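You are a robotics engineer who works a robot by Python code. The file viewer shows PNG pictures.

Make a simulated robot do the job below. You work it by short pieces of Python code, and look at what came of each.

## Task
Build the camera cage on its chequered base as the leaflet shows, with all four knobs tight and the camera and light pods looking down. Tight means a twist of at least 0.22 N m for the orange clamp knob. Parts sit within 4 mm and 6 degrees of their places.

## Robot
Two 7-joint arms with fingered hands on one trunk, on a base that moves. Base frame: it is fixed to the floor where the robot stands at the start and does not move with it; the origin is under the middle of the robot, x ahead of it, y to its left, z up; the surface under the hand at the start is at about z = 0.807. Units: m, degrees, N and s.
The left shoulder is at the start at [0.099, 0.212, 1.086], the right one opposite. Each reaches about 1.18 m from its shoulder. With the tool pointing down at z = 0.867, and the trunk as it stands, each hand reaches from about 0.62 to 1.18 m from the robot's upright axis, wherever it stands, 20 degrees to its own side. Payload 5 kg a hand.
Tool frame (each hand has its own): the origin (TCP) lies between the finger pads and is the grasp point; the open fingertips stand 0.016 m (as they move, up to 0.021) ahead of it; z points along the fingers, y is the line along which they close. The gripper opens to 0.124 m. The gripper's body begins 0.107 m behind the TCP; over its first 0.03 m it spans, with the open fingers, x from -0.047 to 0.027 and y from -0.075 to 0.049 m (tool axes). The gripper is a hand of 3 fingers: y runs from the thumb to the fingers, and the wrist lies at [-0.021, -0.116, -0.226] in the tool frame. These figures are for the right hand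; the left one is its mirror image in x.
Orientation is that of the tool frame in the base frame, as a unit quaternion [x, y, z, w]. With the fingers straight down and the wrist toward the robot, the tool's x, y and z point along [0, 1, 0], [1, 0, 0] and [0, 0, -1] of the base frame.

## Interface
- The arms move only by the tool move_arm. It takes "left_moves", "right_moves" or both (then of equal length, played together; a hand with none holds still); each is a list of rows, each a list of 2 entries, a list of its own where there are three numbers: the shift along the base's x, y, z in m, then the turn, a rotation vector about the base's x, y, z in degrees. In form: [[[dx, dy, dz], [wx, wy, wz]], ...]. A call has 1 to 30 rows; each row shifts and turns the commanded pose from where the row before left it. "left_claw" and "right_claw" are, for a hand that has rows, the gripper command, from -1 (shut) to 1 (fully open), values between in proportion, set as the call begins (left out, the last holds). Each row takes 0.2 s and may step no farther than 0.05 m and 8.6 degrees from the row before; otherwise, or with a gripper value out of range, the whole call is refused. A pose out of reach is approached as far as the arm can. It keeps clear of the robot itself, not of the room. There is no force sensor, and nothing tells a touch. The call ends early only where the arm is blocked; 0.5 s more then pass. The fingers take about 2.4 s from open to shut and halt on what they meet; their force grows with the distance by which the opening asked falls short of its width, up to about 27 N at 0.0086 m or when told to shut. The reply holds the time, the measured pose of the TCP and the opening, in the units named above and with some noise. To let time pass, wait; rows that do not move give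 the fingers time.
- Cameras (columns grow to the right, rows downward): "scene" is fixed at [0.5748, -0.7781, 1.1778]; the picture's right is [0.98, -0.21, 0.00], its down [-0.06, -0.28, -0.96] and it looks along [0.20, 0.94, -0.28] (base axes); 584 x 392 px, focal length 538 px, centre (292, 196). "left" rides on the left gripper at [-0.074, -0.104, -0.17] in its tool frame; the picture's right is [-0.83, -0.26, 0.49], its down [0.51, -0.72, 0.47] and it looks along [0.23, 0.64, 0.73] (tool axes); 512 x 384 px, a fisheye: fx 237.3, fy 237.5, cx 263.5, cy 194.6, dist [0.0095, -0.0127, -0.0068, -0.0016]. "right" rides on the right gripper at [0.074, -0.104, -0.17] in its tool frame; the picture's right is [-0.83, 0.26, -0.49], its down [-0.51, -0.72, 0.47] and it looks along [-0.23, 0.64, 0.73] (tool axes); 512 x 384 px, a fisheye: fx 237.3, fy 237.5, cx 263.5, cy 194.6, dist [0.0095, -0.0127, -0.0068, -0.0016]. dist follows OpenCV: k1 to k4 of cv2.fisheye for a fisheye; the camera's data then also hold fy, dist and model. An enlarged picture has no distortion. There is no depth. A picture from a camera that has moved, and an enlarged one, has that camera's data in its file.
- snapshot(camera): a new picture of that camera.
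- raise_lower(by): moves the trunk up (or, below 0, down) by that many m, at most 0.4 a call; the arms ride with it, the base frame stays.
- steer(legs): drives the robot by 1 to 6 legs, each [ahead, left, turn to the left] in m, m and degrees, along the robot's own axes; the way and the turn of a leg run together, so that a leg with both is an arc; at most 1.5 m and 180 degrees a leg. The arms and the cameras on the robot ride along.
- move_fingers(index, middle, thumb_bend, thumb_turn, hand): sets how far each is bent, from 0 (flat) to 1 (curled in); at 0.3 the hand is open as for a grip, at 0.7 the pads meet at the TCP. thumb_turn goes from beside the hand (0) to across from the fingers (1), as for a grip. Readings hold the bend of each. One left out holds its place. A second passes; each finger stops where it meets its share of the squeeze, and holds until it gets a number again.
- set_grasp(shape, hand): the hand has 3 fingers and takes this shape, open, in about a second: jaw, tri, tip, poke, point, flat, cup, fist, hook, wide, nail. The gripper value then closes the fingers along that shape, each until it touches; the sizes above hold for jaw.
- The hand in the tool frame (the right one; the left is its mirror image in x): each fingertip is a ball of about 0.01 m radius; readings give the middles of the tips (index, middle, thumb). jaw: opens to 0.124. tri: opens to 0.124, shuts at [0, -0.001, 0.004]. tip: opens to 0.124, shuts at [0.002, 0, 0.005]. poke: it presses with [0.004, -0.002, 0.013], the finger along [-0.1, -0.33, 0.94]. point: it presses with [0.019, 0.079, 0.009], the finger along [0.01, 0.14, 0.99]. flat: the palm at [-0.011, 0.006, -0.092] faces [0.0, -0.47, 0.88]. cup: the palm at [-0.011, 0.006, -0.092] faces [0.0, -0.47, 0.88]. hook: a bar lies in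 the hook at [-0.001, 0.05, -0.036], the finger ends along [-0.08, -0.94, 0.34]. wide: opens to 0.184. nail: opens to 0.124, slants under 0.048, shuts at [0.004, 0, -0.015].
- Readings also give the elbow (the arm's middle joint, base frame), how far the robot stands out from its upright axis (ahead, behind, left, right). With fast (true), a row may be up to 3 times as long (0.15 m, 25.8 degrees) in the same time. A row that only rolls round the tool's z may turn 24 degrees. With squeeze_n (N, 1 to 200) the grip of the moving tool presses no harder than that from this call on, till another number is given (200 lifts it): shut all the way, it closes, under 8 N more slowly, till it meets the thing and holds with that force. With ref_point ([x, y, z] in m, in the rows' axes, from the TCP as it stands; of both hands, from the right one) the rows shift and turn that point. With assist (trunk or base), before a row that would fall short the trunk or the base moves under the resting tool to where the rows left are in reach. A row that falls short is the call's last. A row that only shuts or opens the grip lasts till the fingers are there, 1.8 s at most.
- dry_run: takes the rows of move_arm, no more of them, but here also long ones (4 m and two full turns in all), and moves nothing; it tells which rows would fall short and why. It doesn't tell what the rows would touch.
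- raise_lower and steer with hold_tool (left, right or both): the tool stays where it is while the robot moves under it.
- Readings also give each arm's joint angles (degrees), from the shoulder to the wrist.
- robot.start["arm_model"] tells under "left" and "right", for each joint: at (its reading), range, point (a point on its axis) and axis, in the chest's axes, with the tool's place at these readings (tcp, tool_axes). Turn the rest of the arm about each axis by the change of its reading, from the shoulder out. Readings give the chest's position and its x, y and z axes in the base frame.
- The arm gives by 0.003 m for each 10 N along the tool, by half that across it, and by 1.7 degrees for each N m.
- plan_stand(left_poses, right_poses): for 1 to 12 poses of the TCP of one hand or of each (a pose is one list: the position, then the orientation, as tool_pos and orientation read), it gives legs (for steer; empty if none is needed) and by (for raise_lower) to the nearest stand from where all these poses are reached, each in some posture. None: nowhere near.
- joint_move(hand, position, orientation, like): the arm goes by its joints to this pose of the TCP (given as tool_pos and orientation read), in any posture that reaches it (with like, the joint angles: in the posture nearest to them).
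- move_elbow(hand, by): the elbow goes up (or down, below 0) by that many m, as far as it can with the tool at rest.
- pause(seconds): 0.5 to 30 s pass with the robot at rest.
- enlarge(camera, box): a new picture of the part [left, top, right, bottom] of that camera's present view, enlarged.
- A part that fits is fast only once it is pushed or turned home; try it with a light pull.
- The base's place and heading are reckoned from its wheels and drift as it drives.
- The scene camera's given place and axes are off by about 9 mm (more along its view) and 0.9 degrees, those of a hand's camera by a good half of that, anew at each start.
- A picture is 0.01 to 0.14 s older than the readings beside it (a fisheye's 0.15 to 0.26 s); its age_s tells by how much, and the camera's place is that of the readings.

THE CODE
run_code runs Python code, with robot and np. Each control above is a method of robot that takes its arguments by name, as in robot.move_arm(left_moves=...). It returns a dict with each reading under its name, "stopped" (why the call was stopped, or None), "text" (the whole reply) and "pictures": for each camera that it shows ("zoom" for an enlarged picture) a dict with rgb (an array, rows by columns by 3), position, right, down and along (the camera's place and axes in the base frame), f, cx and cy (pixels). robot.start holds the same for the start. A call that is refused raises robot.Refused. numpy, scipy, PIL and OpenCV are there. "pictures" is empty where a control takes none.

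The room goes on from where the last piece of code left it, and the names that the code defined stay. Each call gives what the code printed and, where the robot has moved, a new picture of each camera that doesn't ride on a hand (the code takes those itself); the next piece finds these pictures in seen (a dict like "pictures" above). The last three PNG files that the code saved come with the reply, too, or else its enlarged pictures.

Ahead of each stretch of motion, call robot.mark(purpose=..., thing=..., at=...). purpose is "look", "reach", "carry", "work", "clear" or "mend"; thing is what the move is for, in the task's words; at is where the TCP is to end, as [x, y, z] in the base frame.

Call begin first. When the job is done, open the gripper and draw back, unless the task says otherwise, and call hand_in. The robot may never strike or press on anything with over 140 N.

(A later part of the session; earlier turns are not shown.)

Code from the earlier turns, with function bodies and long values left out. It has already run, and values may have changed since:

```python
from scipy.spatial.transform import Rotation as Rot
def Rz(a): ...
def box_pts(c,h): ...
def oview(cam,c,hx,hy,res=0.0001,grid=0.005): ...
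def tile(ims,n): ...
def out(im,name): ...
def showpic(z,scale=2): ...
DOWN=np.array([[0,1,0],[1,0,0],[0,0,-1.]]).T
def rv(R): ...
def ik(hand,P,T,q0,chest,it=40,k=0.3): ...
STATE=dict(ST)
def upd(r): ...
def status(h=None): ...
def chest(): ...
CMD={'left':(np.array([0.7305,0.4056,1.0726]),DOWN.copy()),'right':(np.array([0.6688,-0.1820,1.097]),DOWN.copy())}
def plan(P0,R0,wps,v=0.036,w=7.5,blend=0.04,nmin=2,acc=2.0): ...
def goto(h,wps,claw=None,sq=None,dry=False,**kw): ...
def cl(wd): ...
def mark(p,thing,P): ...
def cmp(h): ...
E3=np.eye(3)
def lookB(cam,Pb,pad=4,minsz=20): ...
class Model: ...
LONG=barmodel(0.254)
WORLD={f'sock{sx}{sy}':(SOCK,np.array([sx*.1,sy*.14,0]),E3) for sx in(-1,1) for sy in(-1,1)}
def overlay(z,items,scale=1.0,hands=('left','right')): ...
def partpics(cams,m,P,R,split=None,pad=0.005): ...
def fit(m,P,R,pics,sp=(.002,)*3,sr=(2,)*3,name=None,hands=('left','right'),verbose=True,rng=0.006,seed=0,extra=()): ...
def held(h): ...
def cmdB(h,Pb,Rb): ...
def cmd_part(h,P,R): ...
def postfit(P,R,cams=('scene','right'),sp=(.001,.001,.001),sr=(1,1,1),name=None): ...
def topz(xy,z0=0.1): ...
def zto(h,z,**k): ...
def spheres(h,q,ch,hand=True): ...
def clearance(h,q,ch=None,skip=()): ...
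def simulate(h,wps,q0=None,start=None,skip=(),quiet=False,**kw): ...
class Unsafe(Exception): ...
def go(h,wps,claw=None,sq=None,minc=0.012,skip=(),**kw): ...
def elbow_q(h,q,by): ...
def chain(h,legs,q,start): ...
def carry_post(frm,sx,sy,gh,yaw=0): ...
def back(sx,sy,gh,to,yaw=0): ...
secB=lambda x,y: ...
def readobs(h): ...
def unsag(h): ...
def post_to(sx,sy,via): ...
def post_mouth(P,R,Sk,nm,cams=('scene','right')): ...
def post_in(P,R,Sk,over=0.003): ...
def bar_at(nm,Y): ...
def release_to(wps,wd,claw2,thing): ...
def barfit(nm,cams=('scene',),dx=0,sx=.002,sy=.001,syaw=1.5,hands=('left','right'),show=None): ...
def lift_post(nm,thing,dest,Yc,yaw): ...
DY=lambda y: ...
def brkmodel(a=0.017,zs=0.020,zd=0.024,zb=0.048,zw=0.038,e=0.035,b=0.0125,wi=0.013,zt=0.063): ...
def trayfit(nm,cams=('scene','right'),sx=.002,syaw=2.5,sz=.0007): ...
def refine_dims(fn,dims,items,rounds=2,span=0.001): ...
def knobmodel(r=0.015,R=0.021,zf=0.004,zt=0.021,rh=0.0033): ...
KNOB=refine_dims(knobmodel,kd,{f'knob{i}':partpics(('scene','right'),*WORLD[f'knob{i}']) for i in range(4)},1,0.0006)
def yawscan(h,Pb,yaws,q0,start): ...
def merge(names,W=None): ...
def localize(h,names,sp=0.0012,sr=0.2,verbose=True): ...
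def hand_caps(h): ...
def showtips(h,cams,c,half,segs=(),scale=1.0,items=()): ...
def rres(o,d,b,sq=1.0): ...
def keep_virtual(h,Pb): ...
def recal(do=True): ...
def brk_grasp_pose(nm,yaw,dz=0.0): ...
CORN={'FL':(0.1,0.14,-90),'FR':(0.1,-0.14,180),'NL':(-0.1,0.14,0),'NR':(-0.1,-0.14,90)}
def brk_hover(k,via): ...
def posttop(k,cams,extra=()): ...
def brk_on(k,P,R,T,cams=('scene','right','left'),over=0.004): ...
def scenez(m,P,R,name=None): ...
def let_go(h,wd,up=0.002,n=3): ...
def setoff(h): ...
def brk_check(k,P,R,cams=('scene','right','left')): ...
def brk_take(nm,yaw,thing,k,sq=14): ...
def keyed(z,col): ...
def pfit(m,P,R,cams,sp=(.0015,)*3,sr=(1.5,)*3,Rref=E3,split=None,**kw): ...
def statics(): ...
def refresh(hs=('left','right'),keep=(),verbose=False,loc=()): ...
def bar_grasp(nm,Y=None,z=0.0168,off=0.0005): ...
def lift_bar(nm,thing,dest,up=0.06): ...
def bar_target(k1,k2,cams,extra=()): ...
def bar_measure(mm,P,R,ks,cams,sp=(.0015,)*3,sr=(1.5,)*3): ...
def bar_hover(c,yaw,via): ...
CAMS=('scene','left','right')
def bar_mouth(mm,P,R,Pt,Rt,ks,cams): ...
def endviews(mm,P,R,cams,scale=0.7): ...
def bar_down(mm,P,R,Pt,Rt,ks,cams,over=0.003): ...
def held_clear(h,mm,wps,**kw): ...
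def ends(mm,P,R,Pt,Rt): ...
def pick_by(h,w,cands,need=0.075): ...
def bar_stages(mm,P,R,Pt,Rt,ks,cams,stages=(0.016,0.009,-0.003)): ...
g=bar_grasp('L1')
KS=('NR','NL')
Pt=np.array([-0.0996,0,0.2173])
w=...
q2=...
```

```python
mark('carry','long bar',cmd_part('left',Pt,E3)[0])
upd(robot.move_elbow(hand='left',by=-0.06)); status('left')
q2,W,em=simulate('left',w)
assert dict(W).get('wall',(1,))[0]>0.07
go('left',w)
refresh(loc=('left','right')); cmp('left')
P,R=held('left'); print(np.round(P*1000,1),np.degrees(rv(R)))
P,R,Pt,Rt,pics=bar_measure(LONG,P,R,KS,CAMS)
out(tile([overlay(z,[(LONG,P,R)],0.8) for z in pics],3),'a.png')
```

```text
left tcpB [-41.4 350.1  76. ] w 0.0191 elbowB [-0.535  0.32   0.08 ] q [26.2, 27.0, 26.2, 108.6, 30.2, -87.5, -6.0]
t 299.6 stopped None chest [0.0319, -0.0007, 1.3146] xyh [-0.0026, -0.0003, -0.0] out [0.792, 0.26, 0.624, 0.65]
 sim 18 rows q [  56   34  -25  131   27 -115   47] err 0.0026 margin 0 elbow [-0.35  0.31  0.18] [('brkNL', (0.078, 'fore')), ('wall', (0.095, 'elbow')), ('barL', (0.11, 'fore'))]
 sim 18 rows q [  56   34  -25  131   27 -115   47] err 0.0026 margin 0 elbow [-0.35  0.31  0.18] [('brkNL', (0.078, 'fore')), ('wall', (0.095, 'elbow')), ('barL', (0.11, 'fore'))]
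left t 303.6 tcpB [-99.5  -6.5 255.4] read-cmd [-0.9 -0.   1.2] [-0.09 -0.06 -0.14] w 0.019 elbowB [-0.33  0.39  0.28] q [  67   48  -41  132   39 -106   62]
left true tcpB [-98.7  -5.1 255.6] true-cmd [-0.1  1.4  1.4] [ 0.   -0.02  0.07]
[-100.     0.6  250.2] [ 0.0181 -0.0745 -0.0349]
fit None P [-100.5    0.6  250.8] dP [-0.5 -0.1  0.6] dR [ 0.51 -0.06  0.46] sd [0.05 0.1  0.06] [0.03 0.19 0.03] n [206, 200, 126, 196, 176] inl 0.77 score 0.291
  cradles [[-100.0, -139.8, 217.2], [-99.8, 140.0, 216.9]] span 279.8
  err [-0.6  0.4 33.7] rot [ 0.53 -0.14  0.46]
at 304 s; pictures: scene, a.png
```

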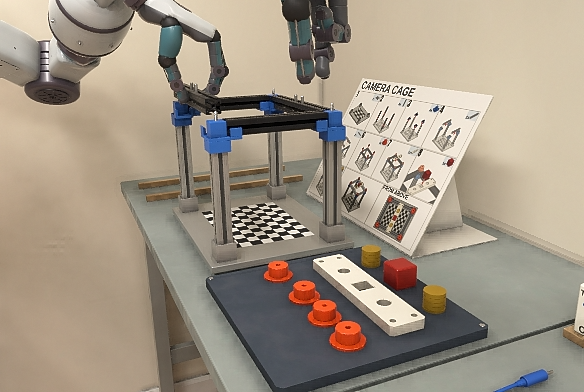

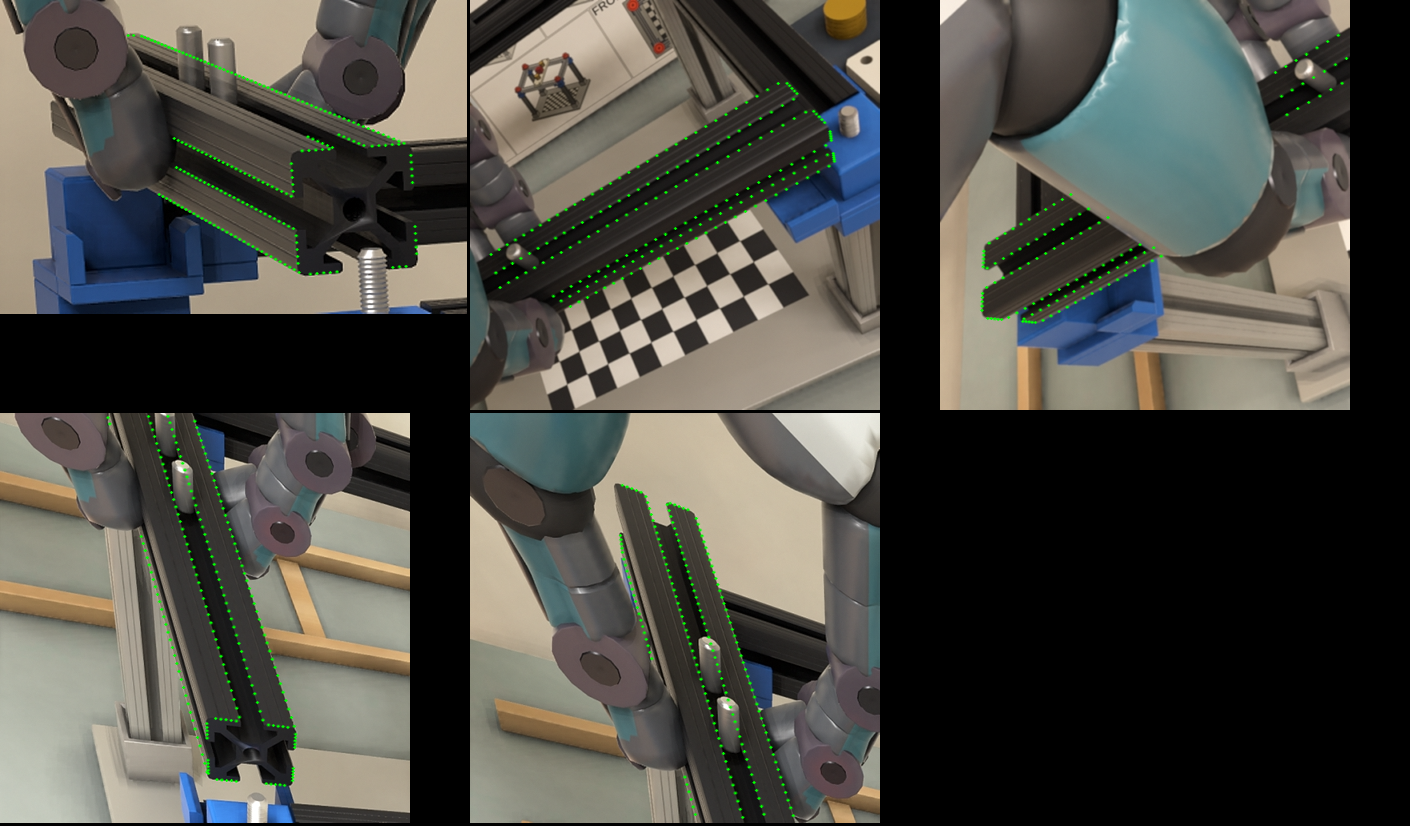

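```python
P,R,Pt,Rt,pics=bar_mouth(LONG,P,R,Pt,Rt,KS,CAMS); E_=ends(LONG,P,R,Pt,Rt)
if np.abs(E_[:,:2]).max()<0.0013:
    P,R,Pt,Rt,ok=bar_stages(LONG,P,R,Pt,Rt,KS,CAMS); print(ok)
pics=[]
for cam in CAMS: pics+=partpics([cam],LONG,P,R,2)
out(tile([overlay(z,[(LONG,P,R)],0.8) for z in pics],3),'a.png')
```

```text
sim 3 rows q [  66   48  -40  131   38 -105   62] err 0.0000 margin 9 elbow [-0.33  0.39  0.27] [('wall', (0.079, 'elbow')), ('brkNR', (0.107, 'hand')), ('brkNL', (0.119, 'hand'))]
left t 305.1 tcpB [-97.9  -7.3 246.7] read-cmd [ 0.1 -0.4  0.7] [-0.02  0.01 -0.16] w 0.0195 elbowB [-0.34  0.39  0.27] q [  66   48  -41  131   39 -105   62]
fit None P [-99.6  -0.7 242.5] dP [ 0.2 -0.9 -0.1] dR [ 0.08  0.1  -0.06] sd [0.04 0.09 0.06] [0.03 0.19 0.02] n [207, 200, 125, 196, 178] inl 0.77 score 0.289
  cradles [[-100.0, -139.8, 217.2], [-99.9, 140.0, 216.9]] span 279.8
  err [ 0.3 -0.8 25.4] rot [ 0.08  0.1  -0.08]
  ends [[0.1, -0.8, 25.2], [0.5, -0.8, 25.6]]
left t 307.0 tcpB [-99.   -5.7 237.9] read-cmd [-0.7  0.5  1.3] [ 0.04  0.09 -0.22] w 0.0195 elbowB [-0.34  0.39  0.27] q [  65   48  -41  131   38 -104   62]
fit None P [-99.6   0.8 233. ] dP [ 0.4  0.7 -0.1] dR [ 0.09 -1.78 -0.39] sd [0.05 0.11 0.06] [0.04 0.21 0.03] n [263, 200, 121, 181, 178] inl 0.69 score 0.274
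  cradles [[-99.9, -139.9, 217.2], [-99.7, 140.2, 216.8]] span 280.0
  err [ 0.2  0.6 16. ] rot [ 0.09 -1.78 -0.37]
  ends [[-0.6, 0.6, 15.8], [1.0, 0.6, 16.2]]
left t 308.5 tcpB [-97.6  -6.6 230.3] read-cmd [0.7 0.2 0.7] [ 0.15 -0.12  0.12] w 0.0198 elbowB [-0.34  0.39  0.27] q [  65   48  -41  131   38 -104   62]
fit None P [-99.6  -0.2 226.3] dP [ 0.2 -0.3  0.3] dR [-0.03  0.95 -0.05] sd [0.05 0.11 0.06] [0.04 0.22 0.03] n [231, 195, 125, 172, 167] inl 0.70 score 0.267
  cradles [[-99.7, -139.8, 217.2], [-99.6, 140.2, 216.8]] span 280.0
  err [ 0.  -0.4  9.4] rot [-0.03  0.95 -0.07]
  ends [[-0.1, -0.4, 9.4], [0.2, -0.4, 9.3]]
left t 310.4 tcpB [-97.9  -6.1 220.7] read-cmd [0.4 0.3 3.5] [ 0.21 -0.18  0.07] w 0.0196 elbowB [-0.34  0.4   0.27] q [  64   48  -41  131   36 -103   62]
fit None P [-99.3   1.  217.2] dP [ 0.3  0.7 -0.1] dR [-0.13 -0.18 -0.  ] sd [0.05 0.1  0.06] [0.04 0.22 0.03] n [250, 190, 109, 166, 167] inl 0.74 score 0.260
  cradles [[-99.6, -139.8, 217.1], [-99.7, 140.1, 216.9]] span 279.9
  err [0.3 0.8 0.2] rot [-0.13 -0.18 -0.04]
  ends [[0.2, 0.8, 0.5], [0.4, 0.8, -0.1]]
True
at 311 s; pictures: scene, a.png
```

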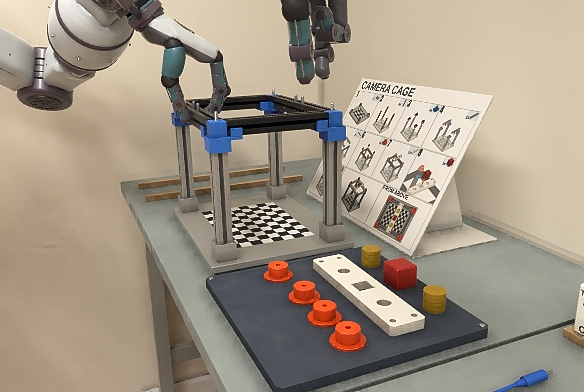

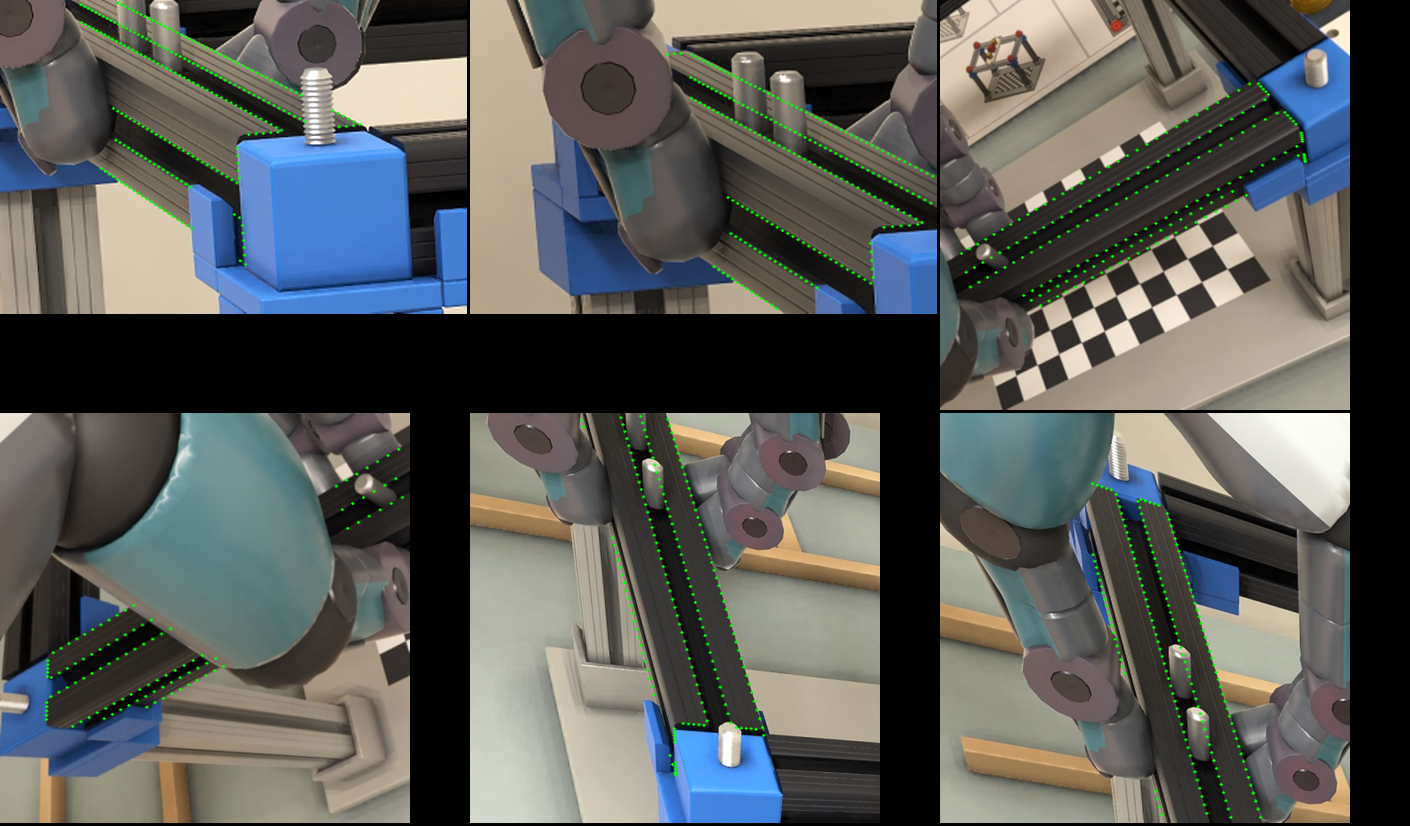

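```python
WORLD['barN']=(LONG,np.array([-0.0996,0.0008,0.2172]),E3)
print(robot.start['arm_model']['right']['range'],robot.start['arm_model']['left']['range'])
ims=[]
for k in (0,3):
    c=WORLD['knob%d'%k][1]+[0,0,0.01]
    for cam in ('scene','right'):
        z=lookB(cam,box_pts(c,[.024,.024,.012]))
        if z is not None: ims.append(showpic(z,1))
z=lookB('scene',box_pts([-0.1,-0.14,0.235],[.012,.012,.012])); ims.append(showpic(z,1))
out(tile(ims,3),'a.png')
```

```text
[[-66.0, 170.0], [-23.0, 147.0], [-147.0, 147.0], [2.0, 144.0], [-164.0, 164.0], [-115.0, 115.0], [-172.0, 172.0]] [[-66.0, 170.0], [-23.0, 147.0], [-147.0, 147.0], [2.0, 144.0], [-164.0, 164.0], [-115.0, 115.0], [-172.0, 172.0]]
at 311 s; pictures: a.png
```

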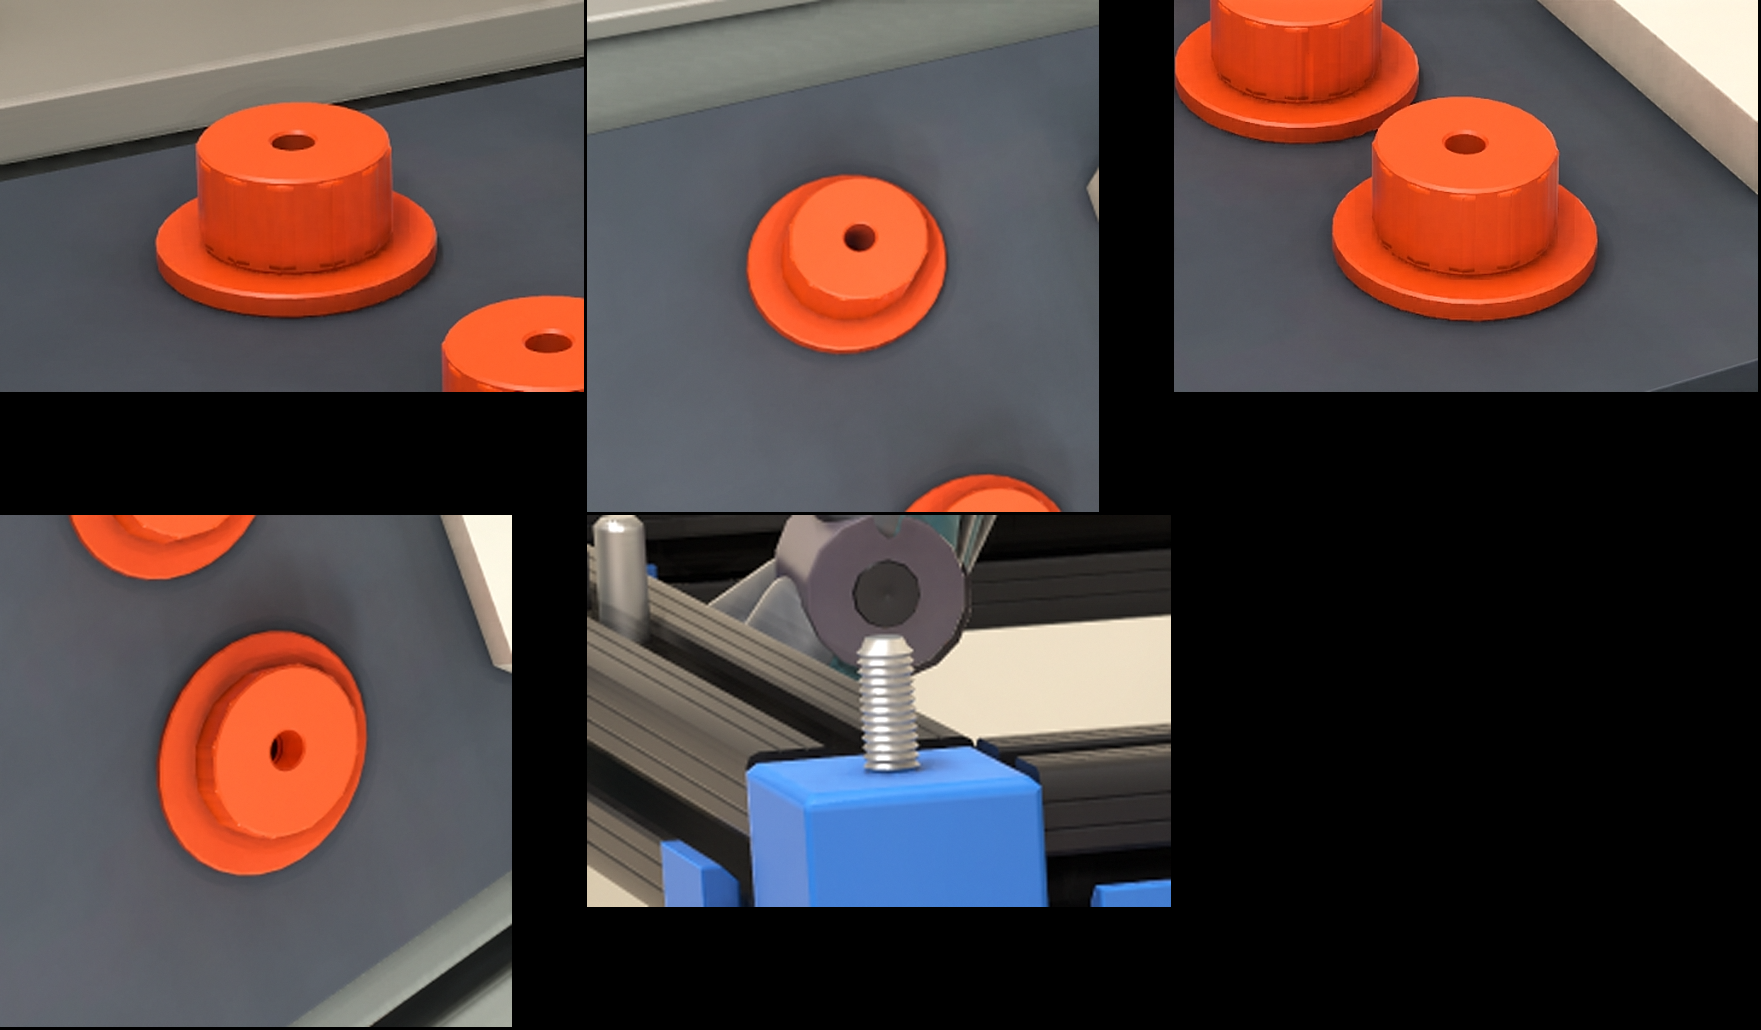

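```python
ch=chest()
RS=[]; qr=np.array(STATE['right_joint angles'],float); QR={}
for k,(y0,y1) in dict(NR=(-75,165),FR=(-50,110),FL=(-25,85),NL=(-60,150)).items():
    q=qr.copy(); prev=CMD['right']; QR[k]=[]
    for yaw in [45]+list(np.linspace(45,y1,4)[1:])+list(np.linspace(y1,y0,12)[1:]):
        tgt=cmdB('right',np.r_[CORN[k][:2],0.25],DY(yaw)); e_=0
        for Pp,T in plan(*prev,[tgt]): q,e,mg,pts=ik('right',Pp,T,q,ch,6,0); e_=max(e_,e)
        prev=tgt; RS+=spheres('right',q,ch); QR[k].append((round(yaw),round(e_,4),round(mg),min(clearance('right',q,skip=('brk'+k,)),key=lambda x:x[0] if x[1]!='other arm' else 9)[:2]))
    print(k,[(a,b,c,float(d[0]),d[1]) for a,b,c,d in QR[k]])
RC=np.array([s[0] for s in RS]); RR=np.array([s[1] for s in RS])
def leftcand(Pb,yaw,by=0):
    up=(CMD['left'][0]+[0,0,0.055],CMD['left'][1]); tgt=cmdB('left',np.array(Pb),DY(yaw))
    q=np.array(STATE['left_joint angles'],float)
    if by: q=elbow_q('left',q,by)
    q,W,em=simulate('left',[up,tgt],q0=q,quiet=True,skip=('barN',))
    S=spheres('left',q,ch); d=min((np.linalg.norm(RC-c,axis=1)-RR-r).min() for c,r,_ in S)
    return round(d,3),round(em,4),[(n,v[0]) for n,v in W[:2]],np.round(q).astype(int)
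for Pb,yaw in (((-0.1,0.33,0.25),0),((-0.05,0.36,0.15),0),((-0.15,0.33,0.2),0),((-0.05,0.36,0.25),30),((0.0,0.38,0.25),30),((-0.1,0.38,0.2),30),((-0.1,0.36,0.25),-30)):
    print(Pb,yaw,leftcand(Pb,yaw))
```

```text
NR [(45, np.float64(0.0), 30, 0.086, 'barN'), (85, np.float64(0.0), 42, 0.086, 'barN'), (125, np.float64(0.0), 33, 0.086, 'barN'), (165, np.float64(0.0), 12, 0.086, 'barN'), (143, np.float64(0.0), 22, 0.086, 'barN'), (121, np.float64(0.0), 34, 0.086, 'barN'), (100, np.float64(0.0), 47, 0.086, 'barN'), (78, np.float64(0.0), 40, 0.086, 'barN'), (56, np.float64(0.0), 33, 0.086, 'barN'), (34, np.float64(0.0), 28, 0.086, 'barN'), (12, np.float64(0.0), 25, 0.086, 'barN'), (-10, np.float64(0.0), 26, 0.086, 'barR'), (-31, np.float64(0.0), 15, 0.086, 'barR'), (-53, np.float64(0.0), 6, 0.086, 'barR'), (-75, np.float64(0.0), 1, 0.086, 'barR')]
FR [(45, np.float64(0.0), 45, 0.086, 'barF'), (67, np.float64(0.0), 42, 0.086, 'barF'), (88, np.float64(0.0), 36, 0.086, 'barF'), (110, np.float64(0.0), 26, 0.085, 'barF'), (95, np.float64(0.0), 34, 0.086, 'barF'), (81, np.float64(0.0), 38, 0.086, 'barF'), (66, np.float64(0.0), 42, 0.086, 'barF'), (52, np.float64(0.0), 44, 0.086, 'barF'), (37, np.float64(0.0), 45, 0.086, 'barF'), (23, np.float64(0.0), 44, 0.086, 'barF'), (8, np.float64(0.0), 43, 0.086, 'barF'), (-6, np.float64(0.0), 40, 0.087, 'barF'), (-21, np.float64(0.0), 37, 0.087, 'barF'), (-35, np.float64(0.0), 29, 0.088, 'barF'), (-50, np.float64(0.0), 21, 0.089, 'barF')]
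FL [(45, np.float64(0.0), 16, 0.089, 'barF'), (58, np.float64(0.0), 15, 0.088, 'barL'), (72, np.float64(0.0), 12, 0.087, 'barL'), (85, np.float64(0.0), 7, 0.087, 'barL'), (75, np.float64(0.0), 11, 0.087, 'barL'), (65, np.float64(0.0), 14, 0.088, 'barL'), (55, np.float64(0.0), 15, 0.088, 'barL'), (45, np.float64(0.0), 16, 0.089, 'barF'), (35, np.float64(0.0), 16, 0.088, 'barF'), (25, np.float64(0.0), 15, 0.088, 'barF'), (15, np.float64(0.0), 13, 0.087, 'barF'), (5, np.float64(0.0), 11, 0.087, 'barF'), (-5, np.float64(0.0), 9, 0.086, 'barF'), (-15, np.float64(0.0), 6, 0.086, 'barF'), (-25, np.float64(0.0), 3, 0.086, 'barF')]
NL [(45, np.float64(0.0), 27, 0.086, 'barL'), (80, np.float64(0.0), 27, 0.086, 'barL'), (115, np.float64(0.0), 21, 0.088, 'barL'), (150, np.float64(0.0), 11, 0.088, 'barN'), (131, np.float64(0.0), 16, 0.088, 'barL'), (112, np.float64(0.0), 21, 0.087, 'barL'), (93, np.float64(0.0), 25, 0.087, 'barL'), (74, np.float64(0.0), 27, 0.086, 'barL'), (55, np.float64(0.0), 27, 0.086, 'barL'), (35, np.float64(0.0), 25, 0.086, 'barL'), (16, np.float64(0.0), 22, 0.086, 'barL'), (-3, np.float64(0.0), 17, 0.086, 'barL'), (-22, np.float64(0.0), 13, 0.086, 'barL'), (-41, np.float64(0.0), 8, 0.086, 'barL'), (-60, np.float64(0.0), 4, 0.086, 'barL')]
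(-0.1, 0.33, 0.25) 0 (np.float64(-0.014), np.float64(0.0), [('wall', -0.085), ('brkNL', 0.083)], array([  3,  70,  28, 123,  59, -77,  32]))
(-0.05, 0.36, 0.15) 0 (np.float64(0.055), np.float64(0.0), [('wall', -0.085), ('brkNL', 0.036)], array([ 13,  99, -16, 113,  59, -37,  52]))
(-0.15, 0.33, 0.2) 0 (np.float64(0.033), np.float64(0.0), [('wall', -0.085), ('brkNL', 0.056)], array([ 32, 114, -38, 129,  52, -32,  69]))
(-0.05, 0.36, 0.25) 30 (np.float64(-0.021), np.float64(0.0), [('wall', -0.085), ('brkNL', 0.084)], array([ 29,  87,  -9, 118,  52, -78,  72]))
(0.0, 0.38, 0.25) 30 (np.float64(-0.015), np.float64(0.0), [('wall', -0.075), ('brkNL', 0.087)], array([ 42,  76, -14, 110,  48, -84,  61]))
(-0.1, 0.38, 0.2) 30 (np.float64(0.007), np.float64(0.0), [('wall', -0.085), ('brkNL', 0.062)], array([ 24, 107, -25, 123,  51, -56,  89]))
(-0.1, 0.36, 0.25) -30 (np.float64(0.052), np.float64(0.0), [('wall', -0.085), ('brkNL', 0.083)], array([  1,  69,  34, 113,  82, -73,  -9]))
at 311 s; pictures: none, as the robot has not moved
```

```python
def TY(yaw,tilt): return Rz(yaw)@Rot.from_rotvec([0,-np.radians(tilt),0]).as_matrix()@DOWN
def leftcand2(mid,by,wl):
    up=(CMD['left'][0]+[0,0,0.055],CMD['left'][1]); m=cmdB('left',np.array(mid[0]),TY(*mid[1:])); w=[cmdB('left',np.array(p),TY(a,b)) for p,a,b in wl]
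    q,W1,em1=simulate('left',[up,m],quiet=True,skip=('barN',)); q=elbow_q('left',q,by); c1=clearance('left',q)[:1]
    q,W,em=simulate('left',w,q0=q,start=m,quiet=True)
    S=spheres('left',q,ch); d=min((np.linalg.norm(RC-c,axis=1)-RR-r).min() for c,r,_ in S)
    Pb,Rb=np.array(wl[-1][0]),TY(*wl[-1][1:]); cp=Pb+Rb@[-0.074,-0.104,-0.17]; al=Rb@[0.23,0.64,0.73]
    ang={k:int(np.degrees(np.arccos(((np.r_[v[:2],0.235]-cp)@al)/np.linalg.norm(np.r_[v[:2],0.235]-cp)))) for k,v in CORN.items()}
    print(' leg1',[(n,v[0]) for n,v in W1[:2]],round(em1,4),c1,'leg2',[(n,v[0]) for n,v in W[:3]],round(em,4),'to right',round(d,3),np.round(q).astype(int),np.round(S[0][0],2),ang)
    return up,m,w
for by in (-0.12,-0.17):
    leftcand2(((-0.08,0.04,0.30),0,30),by,[((-0.08,0.3,0.29),-10,35),((-0.08,0.36,0.15),-10,35)])
    leftcand2(((-0.08,0.04,0.30),0,30),by,[((-0.12,0.3,0.29),-10,45),((-0.17,0.33,0.2),-20,55)])
    leftcand2(((-0.08,0.04,0.30),0,30),by,[((-0.1,0.3,0.29),-10,45),((-0.12,0.35,0.17),-25,50)])
```

```text
leg1 [('wall', 0.01), ('brkNR', 0.096)] 0.0 [(np.float64(0.091), 'wall', 'elbow')] leg2 [('wall', -0.05), ('brkNL', 0.112), ('barN', 0.127)] 0.0 to right 0.151 [-18  52  32 120  45 -23  14] [-0.73  0.51  0.25] {'FL': 32, 'FR': 55, 'NL': 51, 'NR': 73}
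 leg1 [('wall', 0.01), ('brkNR', 0.096)] 0.0 [(np.float64(0.091), 'wall', 'elbow')] leg2 [('wall', -0.046), ('brkNL', 0.108), ('barN', 0.122)] 0.009 to right 0.143 [-40  49  40 125  34  13  25] [-0.83  0.52  0.32] {'FL': 15, 'FR': 37, 'NL': 27, 'NR': 52}
 leg1 [('wall', 0.01), ('brkNR', 0.096)] 0.0 [(np.float64(0.091), 'wall', 'elbow')] leg2 [('wall', -0.085), ('brkNL', 0.11), ('barN', 0.126)] 0.0002 to right 0.161 [-44  63  40 115  38  18  27] [-0.74  0.56  0.38] {'FL': 16, 'FR': 38, 'NL': 33, 'NR': 54}
 leg1 [('wall', 0.01), ('brkNR', 0.096)] 0.0 [(np.float64(0.131), 'barN', 'hand')] leg2 [('wall', 0.006), ('brkNL', 0.112), ('barN', 0.127)] 0.0 to right 0.151 [ -8  41  33 120  54 -34  -4] [-0.73  0.45  0.17] {'FL': 32, 'FR': 55, 'NL': 51, 'NR': 73}
 leg1 [('wall', 0.01), ('brkNR', 0.096)] 0.0 [(np.float64(0.131), 'barN', 'hand')] leg2 [('wall', -0.071), ('brkNL', 0.107), ('barN', 0.121)] 0.0088 to right 0.143 [-48  55  42 125  58  18   4] [-0.81  0.54  0.37] {'FL': 15, 'FR': 37, 'NL': 27, 'NR': 52}
 leg1 [('wall', 0.01), ('brkNR', 0.096)] 0.0 [(np.float64(0.131), 'barN', 'hand')] leg2 [('wall', -0.085), ('brkNL', 0.11), ('barN', 0.126)] 0.0002 to right 0.161 [-59  69  47 115  59  25  10] [-0.71  0.58  0.44] {'FL': 16, 'FR': 38, 'NL': 33, 'NR': 54}
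at 311 s; pictures: none, as the robot has not moved
```

```python
for tilt in (0,12):
  for by in (-0.1,-0.14,-0.17):
    print(tilt,by)
    leftcand2(((0.0,0.02,0.29),0,tilt),by,[((-0.01,0.2,0.295),0,tilt),((-0.05,0.35,0.25),0,tilt),((-0.07,0.37,0.12),0,tilt)])
```

```text
0 -0.1
 leg1 [('wall', 0.076), ('brkNR', 0.097)] 0.0 [(np.float64(0.071), 'brkNL', 'fore')] leg2 [('wall', 0.061), ('brkNL', 0.073), ('barN', 0.091)] 0.0 to right 0.083 [ 22  33  28 113  36 -90   0] [-0.56  0.37  0.1 ] {'FL': 55, 'FR': 77, 'NL': 73, 'NR': 91}
0 -0.14
 leg1 [('wall', 0.076), ('brkNR', 0.097)] 0.0 [(np.float64(0.058), 'brkNL', 'fore')] leg2 [('brkNL', 0.06), ('barN', 0.074), ('barL', 0.09)] 0.002 to right 0.083 [ 29  24  33 113  28 -96 -10] [-0.52  0.29  0.07] {'FL': 55, 'FR': 77, 'NL': 73, 'NR': 91}
0 -0.17
 leg1 [('wall', 0.076), ('brkNR', 0.097)] 0.0 [(np.float64(0.062), 'brkNL', 'fore')] leg2 [('brkNL', 0.055), ('barN', 0.067), ('barL', 0.087)] 0.0257 to right 0.083 [  34   17   38  113   22 -100  -19] [-0.49  0.24  0.06] {'FL': 55, 'FR': 77, 'NL': 73, 'NR': 91}
12 -0.1
 leg1 [('wall', 0.076), ('brkNR', 0.097)] 0.0 [(np.float64(0.079), 'brkNL', 'fore')] leg2 [('wall', 0.031), ('brkNL', 0.083), ('barN', 0.101)] 0.0 to right 0.114 [ 12  36  29 118  39 -72   4] [-0.63  0.4   0.11] {'FL': 50, 'FR': 73, 'NL': 70, 'NR': 89}
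12 -0.14
 leg1 [('wall', 0.076), ('brkNR', 0.097)] 0.0 [(np.float64(0.071), 'brkNL', 'fore')] leg2 [('brkNL', 0.073), ('barN', 0.086), ('wall', 0.104)] 0.0 to right 0.114 [ 19  26  34 118  34 -79  -7] [-0.59  0.32  0.07] {'FL': 50, 'FR': 73, 'NL': 70, 'NR': 89}
12 -0.17
 leg1 [('wall', 0.076), ('brkNR', 0.097)] 0.0 [(np.float64(0.069), 'brkNL', 'fore')] leg2 [('brkNL', 0.07), ('barN', 0.081), ('postNL', 0.099)] 0.0 to right 0.114 [ 27  16  40 118  29 -86 -18] [-0.55  0.24  0.04] {'FL': 50, 'FR': 73, 'NL': 70, 'NR': 89}
at 311 s; pictures: none, as the robot has not moved
```

```python
wl=[cmdB('left',np.array(p),TY(0,12)) for p in ((-0.01,0.2,0.295),(-0.05,0.35,0.25),(-0.07,0.36,0.13))]
mark('clear','long bar',wl[-1][0])
let_go('left',0.044)
go('left',[(CMD['left'][0]+[0,0,0.055],CMD['left'][1]),cmdB('left',np.array([0.0,0.02,0.29]),TY(0,12))],skip=('barN',),v=0.028,blend=0.015)
upd(robot.move_elbow(hand='left',by=-0.15)); status('left')
q,W,em=simulate('left',wl)
if dict(W).get('wall',(1,))[0]>0.09: go('left',wl)
print(clearance('left',STATE['left_joint angles'])[:3])
refresh(loc=('right',))
for nm in ('barN','barF'):
    P,R,pics=pfit(LONG,WORLD[nm][1],E3,('scene','right'),name=nm,split=2,sp=(.001,)*3,sr=(1,)*3)
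```

```text
left t 312.0 tcpB [-99.6  -6.9 220.4] read-cmd [-1.2 -0.5  1.2] [ 0.38 -0.03 -0.02] w 0.0355 elbowB [-0.35  0.39  0.27] q [  64   48  -42  131   36 -103   62]
 sim 8 rows q [ 66  48 -37 124  30 -95  55] err 0.0000 margin 9 elbow [-0.33  0.39  0.28] [('wall', (0.076, 'elbow')), ('brkNR', (0.095, 'hand')), ('brkNL', (0.107, 'hand'))]
left t 314.2 tcpB [  2.3  20.3 290. ] read-cmd [2.8 1.2 1.7] [-0.05  0.16 -0.15] w 0.0449 elbowB [-0.33  0.4   0.29] q [ 68  49 -39 124  31 -94  56]
left tcpB [  2.7  19.9 290. ] w 0.0449 elbowB [-0.35   0.259  0.149] q [53.7, 26.0, -13.8, 124.0, 14.1, -104.2, 30.6]
t 316.0 stopped None chest [0.0334, -0.0002, 1.3156] xyh [-0.0026, -0.0003, -0.0] out [0.791, 0.26, 0.499, 0.65]
 sim 15 rows q [ 17  29  32 119  35 -78  -2] err 0.0000 margin 11 elbow [-0.6   0.34  0.08] [('brkNL', (0.075, 'fore')), ('wall', (0.084, 'elbow')), ('barN', (0.089, 'fore'))]
[(np.float64(0.072), 'brkNL', 'fore'), (np.float64(0.085), 'barN', 'fore'), (np.float64(0.104), 'barL', 'fore')]
fit barN P [-99.8   0.9 217.4] dP [-0.2  0.1  0.2] dR [-0.05  0.35  0.01] sd [0.05 0.26 0.05] [0.03 0.19 0.03] n [328, 327, 180, 183] inl 0.82 score 0.290
  rot err [-0.05  0.35  0.01]
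fit barF P [ 99.7  -1.3 217.5] dP [ 0.  -0.2  0.1] dR [0.07 0.24 0.12] sd [0.09 0.28 0.06] [0.04 0.19 0.06] n [179, 199, 231, 234] inl 0.75 score 0.297
  rot err [0.07 0.24 0.12]
at 316 s; pictures: scene, 1914_zoom.png, 1915_zoom.png, 1916_zoom.png
```

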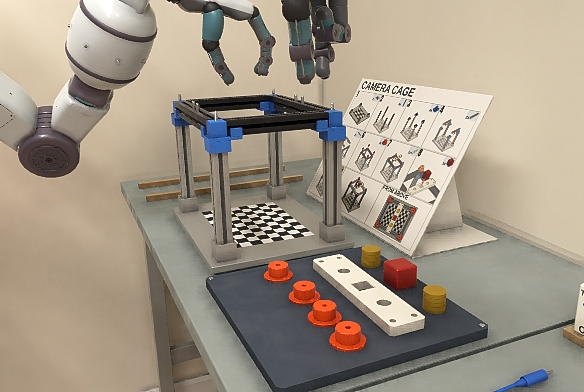

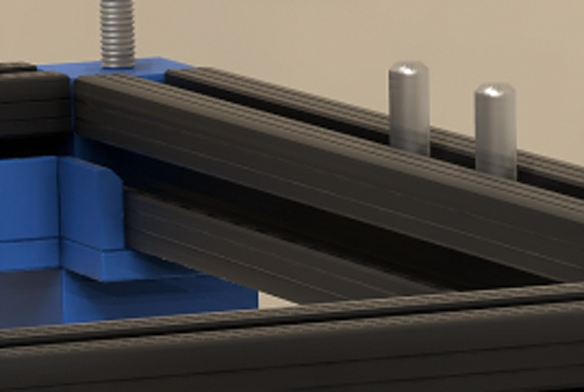

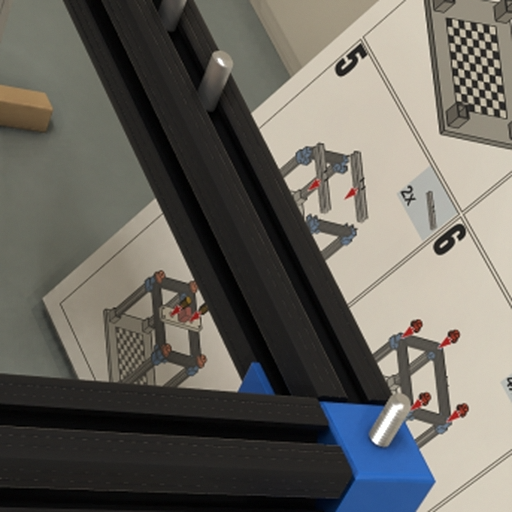

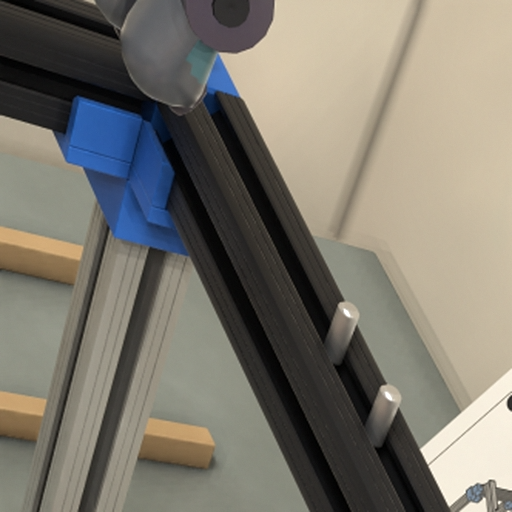

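```python
def pinmodel(r,z0,z1):
    m=Model(); m.cyl((0,0),r,z0,z1-0.001,step=0.001); m.circle((0,0,z1),r-0.001,1,n=12,w=0.5); return m.done()
STUD=pinmodel(0.0029,0.0015,0.0145); PIN=pinmodel(0.003,0.001,0.012)
refresh(loc=('left','right'))
STUDP={}; ims=[]
for k,v in CORN.items():
    P0=np.r_[WORLD['brk'+k][1][:2],0.2285]; pc=partpics(CAMS,STUD,P0,E3)
    P,R=fit(STUD,P0,E3,pc,sp=(.001,.001,.001),sr=(.05,.05,.05),name='stud'+k,rng=0.003); STUDP[k]=P; ims+=[overlay(z,[(STUD,P,R)],0.45) for z in pc]
PINP={}
for nm in('barN','barF'):
    for s in(-1,1):
        P0=WORLD[nm][1]+[0,s*0.016,0.0125]; pc=partpics(CAMS,PIN,P0,E3)
        P,R=fit(PIN,P0,E3,pc,sp=(.001,.001,.001),sr=(.05,.05,.05),name='pin'+nm+str(s),rng=0.003); PINP[nm,s]=P; ims+=[overlay(z,[(PIN,P,R)],0.45) for z in pc]
out(tile(ims,6),'a.png')
go('left',wl[:1])
q,W,em=simulate('left',wl[1:]); print(W[:3])
```

```text
fit studFL P [100.6 139.7 228.6] dP [ 0.3 -0.1  0.1] dR [0. 0. 0.] sd [0.37 0.93 0.31] [0.05 0.05 0.05] n [25] inl 0.84 score 0.335
fit studFR P [ 100.1 -139.9  228.9] dP [0.4 0.1 0.4] dR [0. 0. 0.] sd [0.11 0.09 0.22] [0.05 0.05 0.05] n [36, 36, 36] inl 0.83 score 0.282
fit studNL P [-100.   140.   228.6] dP [-0.3  0.   0.1] dR [-0.  0. -0.] sd [0.1  0.46 0.26] [0.05 0.05 0.05] n [36, 36, 36] inl 0.70 score 0.290
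fit studNR P [ -99.8 -140.   228.9] dP [-0.5 -0.2  0.4] dR [-0. -0.  0.] sd [0.07 0.19 0.22] [0.05 0.05 0.05] n [36, 25, 36] inl 0.92 score 0.332
fit pinbarN-1 P [-99.7 -15.9 230.3] dP [-0.1 -0.7  0.6] dR [ 0.  0. -0.] sd [0.09 0.18 0.22] [0.05 0.05 0.05] n [32, 32, 32] inl 0.91 score 0.285
fit pinbarN1 P [-99.7  16.1 230.3] dP [-0.1 -0.7  0.6] dR [0. 0. 0.] sd [0.1  0.27 0.22] [0.05 0.05 0.05] n [32, 32, 32] inl 0.93 score 0.289
fit pinbarF-1 P [ 99.7 -16.7 230.2] dP [0.  0.5 0.3] dR [0. 0. 0.] sd [0.13 0.12 0.21] [0.05 0.05 0.05] n [32, 32, 32] inl 0.83 score 0.293
fit pinbarF1 P [ 99.7  15.3 230.1] dP [0.  0.4 0.3] dR [0. 0. 0.] sd [0.13 0.14 0.22] [0.05 0.05 0.05] n [32, 32, 32] inl 0.90 score 0.317
 sim 7 rows q [ 43  36   8 124  29 -98  20] err 0.0000 margin 11 elbow [-0.42  0.35  0.15] [('brkNL', (0.075, 'fore')), ('barN', (0.089, 'fore')), ('postNL', (0.107, 'fore'))]
left t 318.3 tcpB [-12.1 198.1 294.8] read-cmd [-1.6 -1.   1.5] [-0.31  0.1  -0.01] w 0.0449 elbowB [-0.42  0.36  0.15] q [ 43  37   8 124  30 -98  20]
 sim 10 rows q [ 17  29  32 119  35 -78  -2] err 0.0000 margin 18 elbow [-0.6   0.35  0.08] [('wall', (0.079, 'elbow')), ('brkNL', (0.131, 'hand')), ('barL', (0.138, 'hand'))]
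[('wall', (0.079, 'elbow')), ('brkNL', (0.131, 'hand')), ('barL', (0.138, 'hand'))]
at 318 s; pictures: scene, a.png
```

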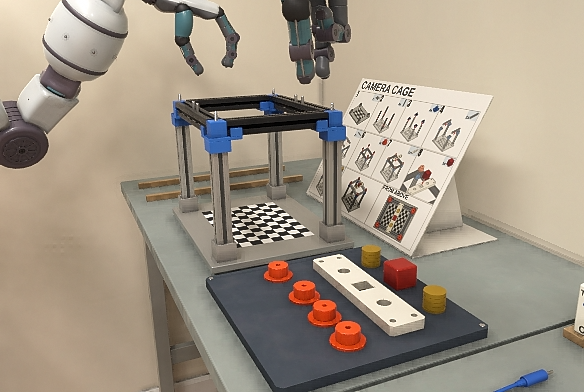

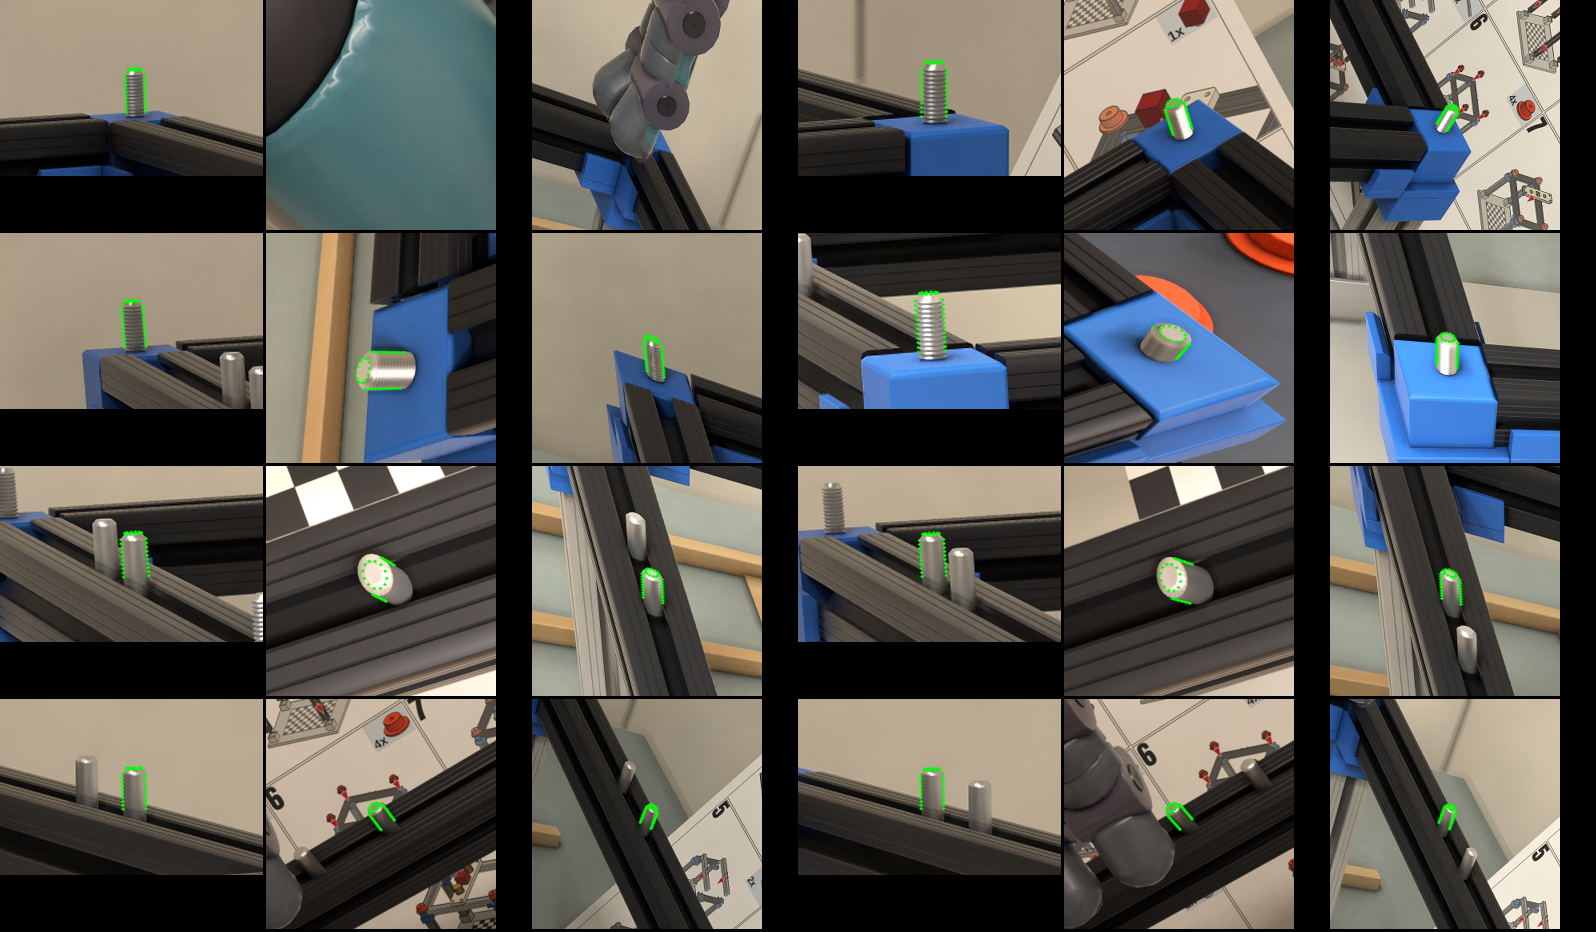

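```python
go('left',wl[1:]); print(clearance('left',STATE['left_joint angles'])[:3])
refresh(['right'],loc=('right',))
ims=[]
for k in range(4):
    nm='knob%d'%k; P,R,pics=pfit(KNOB,WORLD[nm][1],E3,('scene','right'),sp=(.001,.001,.0004),sr=(.05,.05,.05),name=nm); WORLD[nm]=(KNOB,P,E3)
print({k:v for k,v in STATE.items() if k.startswith('right')})
```

```text
sim 10 rows q [ 17  29  32 119  35 -78  -2] err 0.0000 margin 18 elbow [-0.6   0.35  0.08] [('wall', (0.079, 'elbow')), ('brkNL', (0.131, 'hand')), ('barL', (0.138, 'hand'))]
left t 320.8 tcpB [-68.9 359.2 130.1] read-cmd [1.6 0.1 1.8] [-0.24  0.01 -0.01] w 0.0449 elbowB [-0.61  0.37  0.1 ] q [ 15  32  30 119  37 -76   1]
[(np.float64(0.098), 'wall', 'fore'), (np.float64(0.137), 'brkNL', 'hand'), (np.float64(0.158), 'postNL', 'hand')]
fit knob0 P [ -43.8 -244.6   -0.6] dP [ 0.1  0.2 -0. ] dR [ 0.01 -0.   -0.  ] sd [0.07 0.1  0.1 ] [0.05 0.05 0.05] n [129, 137] inl 0.90 score 0.393
  rot err [ 0.01 -0.   -0.  ]
fit knob1 P [ -35.7 -324.9   -0.6] dP [ 0.   0.1 -0.1] dR [ 0.01 -0.   -0.  ] sd [0.07 0.08 0.1 ] [0.05 0.05 0.05] n [128, 137] inl 0.91 score 0.390
  rot err [ 0.01 -0.   -0.  ]
fit knob2 P [ -34.7 -388.1   -0.6] dP [ 0.   0.1 -0.1] dR [ 0.01 -0.01  0.  ] sd [0.07 0.07 0.09] [0.05 0.05 0.05] n [130, 137] inl 0.83 score 0.385
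  rot err [ 0.01 -0.01  0.  ]
fit knob3 P [ -32.9 -448.7   -0.6] dP [ 0.   0.1 -0.1] dR [ 0.   -0.01  0.  ] sd [0.06 0.07 0.09] [0.05 0.05 0.05] n [130, 137] inl 0.91 score 0.390
  rot err [ 0.   -0.01  0.  ]
{'right_tool_pos': [0.737, -0.1503, 1.1344], 'right_orientation': [0.301, 0.953, 0.001, -0.002], 'right_grip_width': 0.0381, 'right_shape': 'tip', 'right_bend': [0.57, 0.93, 0.58, 1.0], 'right_fingertips': [[0.0005, 0.0293, 0.0049], [-0.0128, -0.0054, -0.0566], [0.0002, -0.0296, 0.0035]], 'right_joint angles': [112.0, 52.2, -86.2, 101.1, 96.4, -58.1, -6.8], 'right_elbow': [0.3716, -0.5684, 1.32], "right joints allow a turn about the tool's z of": [190.0, -160.0]}
at 321 s; pictures: scene, 1968_zoom.png, 1969_zoom.png, 1970_zoom.png
```

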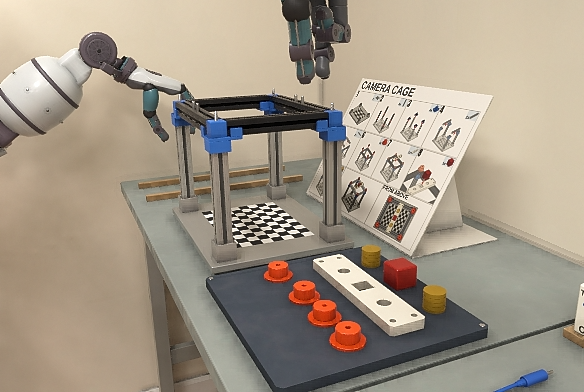

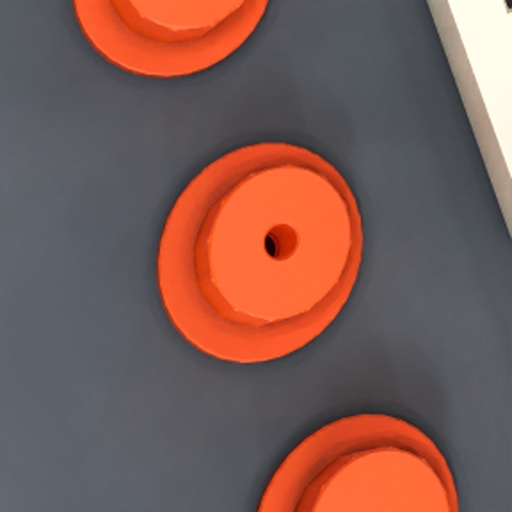

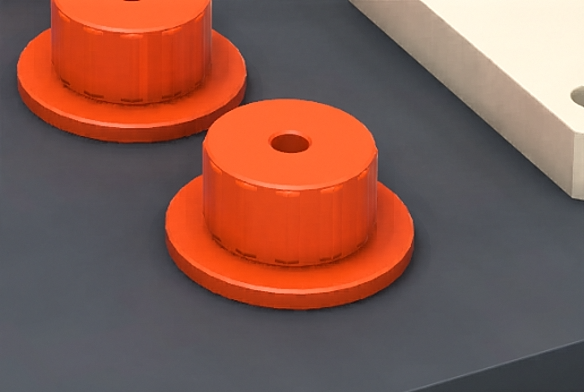

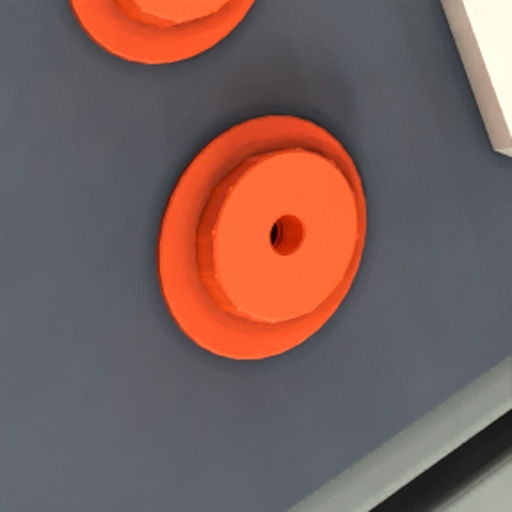

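```python
a=oview('right',[0.045,-0.348,0.013],0.035,0.12,res=0.00015,grid=0.01)
b=oview('right',[0.102,-0.345,0.034],0.03,0.11,res=0.00015,grid=0.01)
c=oview('scene',[0.102,-0.345,0.034],0.03,0.11,res=0.00015,grid=0.01)
out(tile([a,b,c],1),'a.png')
ims=[]
for c_,h_ in (([0.1,-0.265,0.018],[.02,.02,.02]),([0.102,-0.345,0.018],[.025,.025,.022]),([0.103,-0.42,0.018],[.02,.02,.02])):
    for cam in('scene','right'): ims.append(showpic(lookB(cam,box_pts(c_,h_)),0.9))
out(tile(ims[0::2]+ims[1::2],3),'b.png')
```

```text
at 321 s; pictures: a.png, b.png
```

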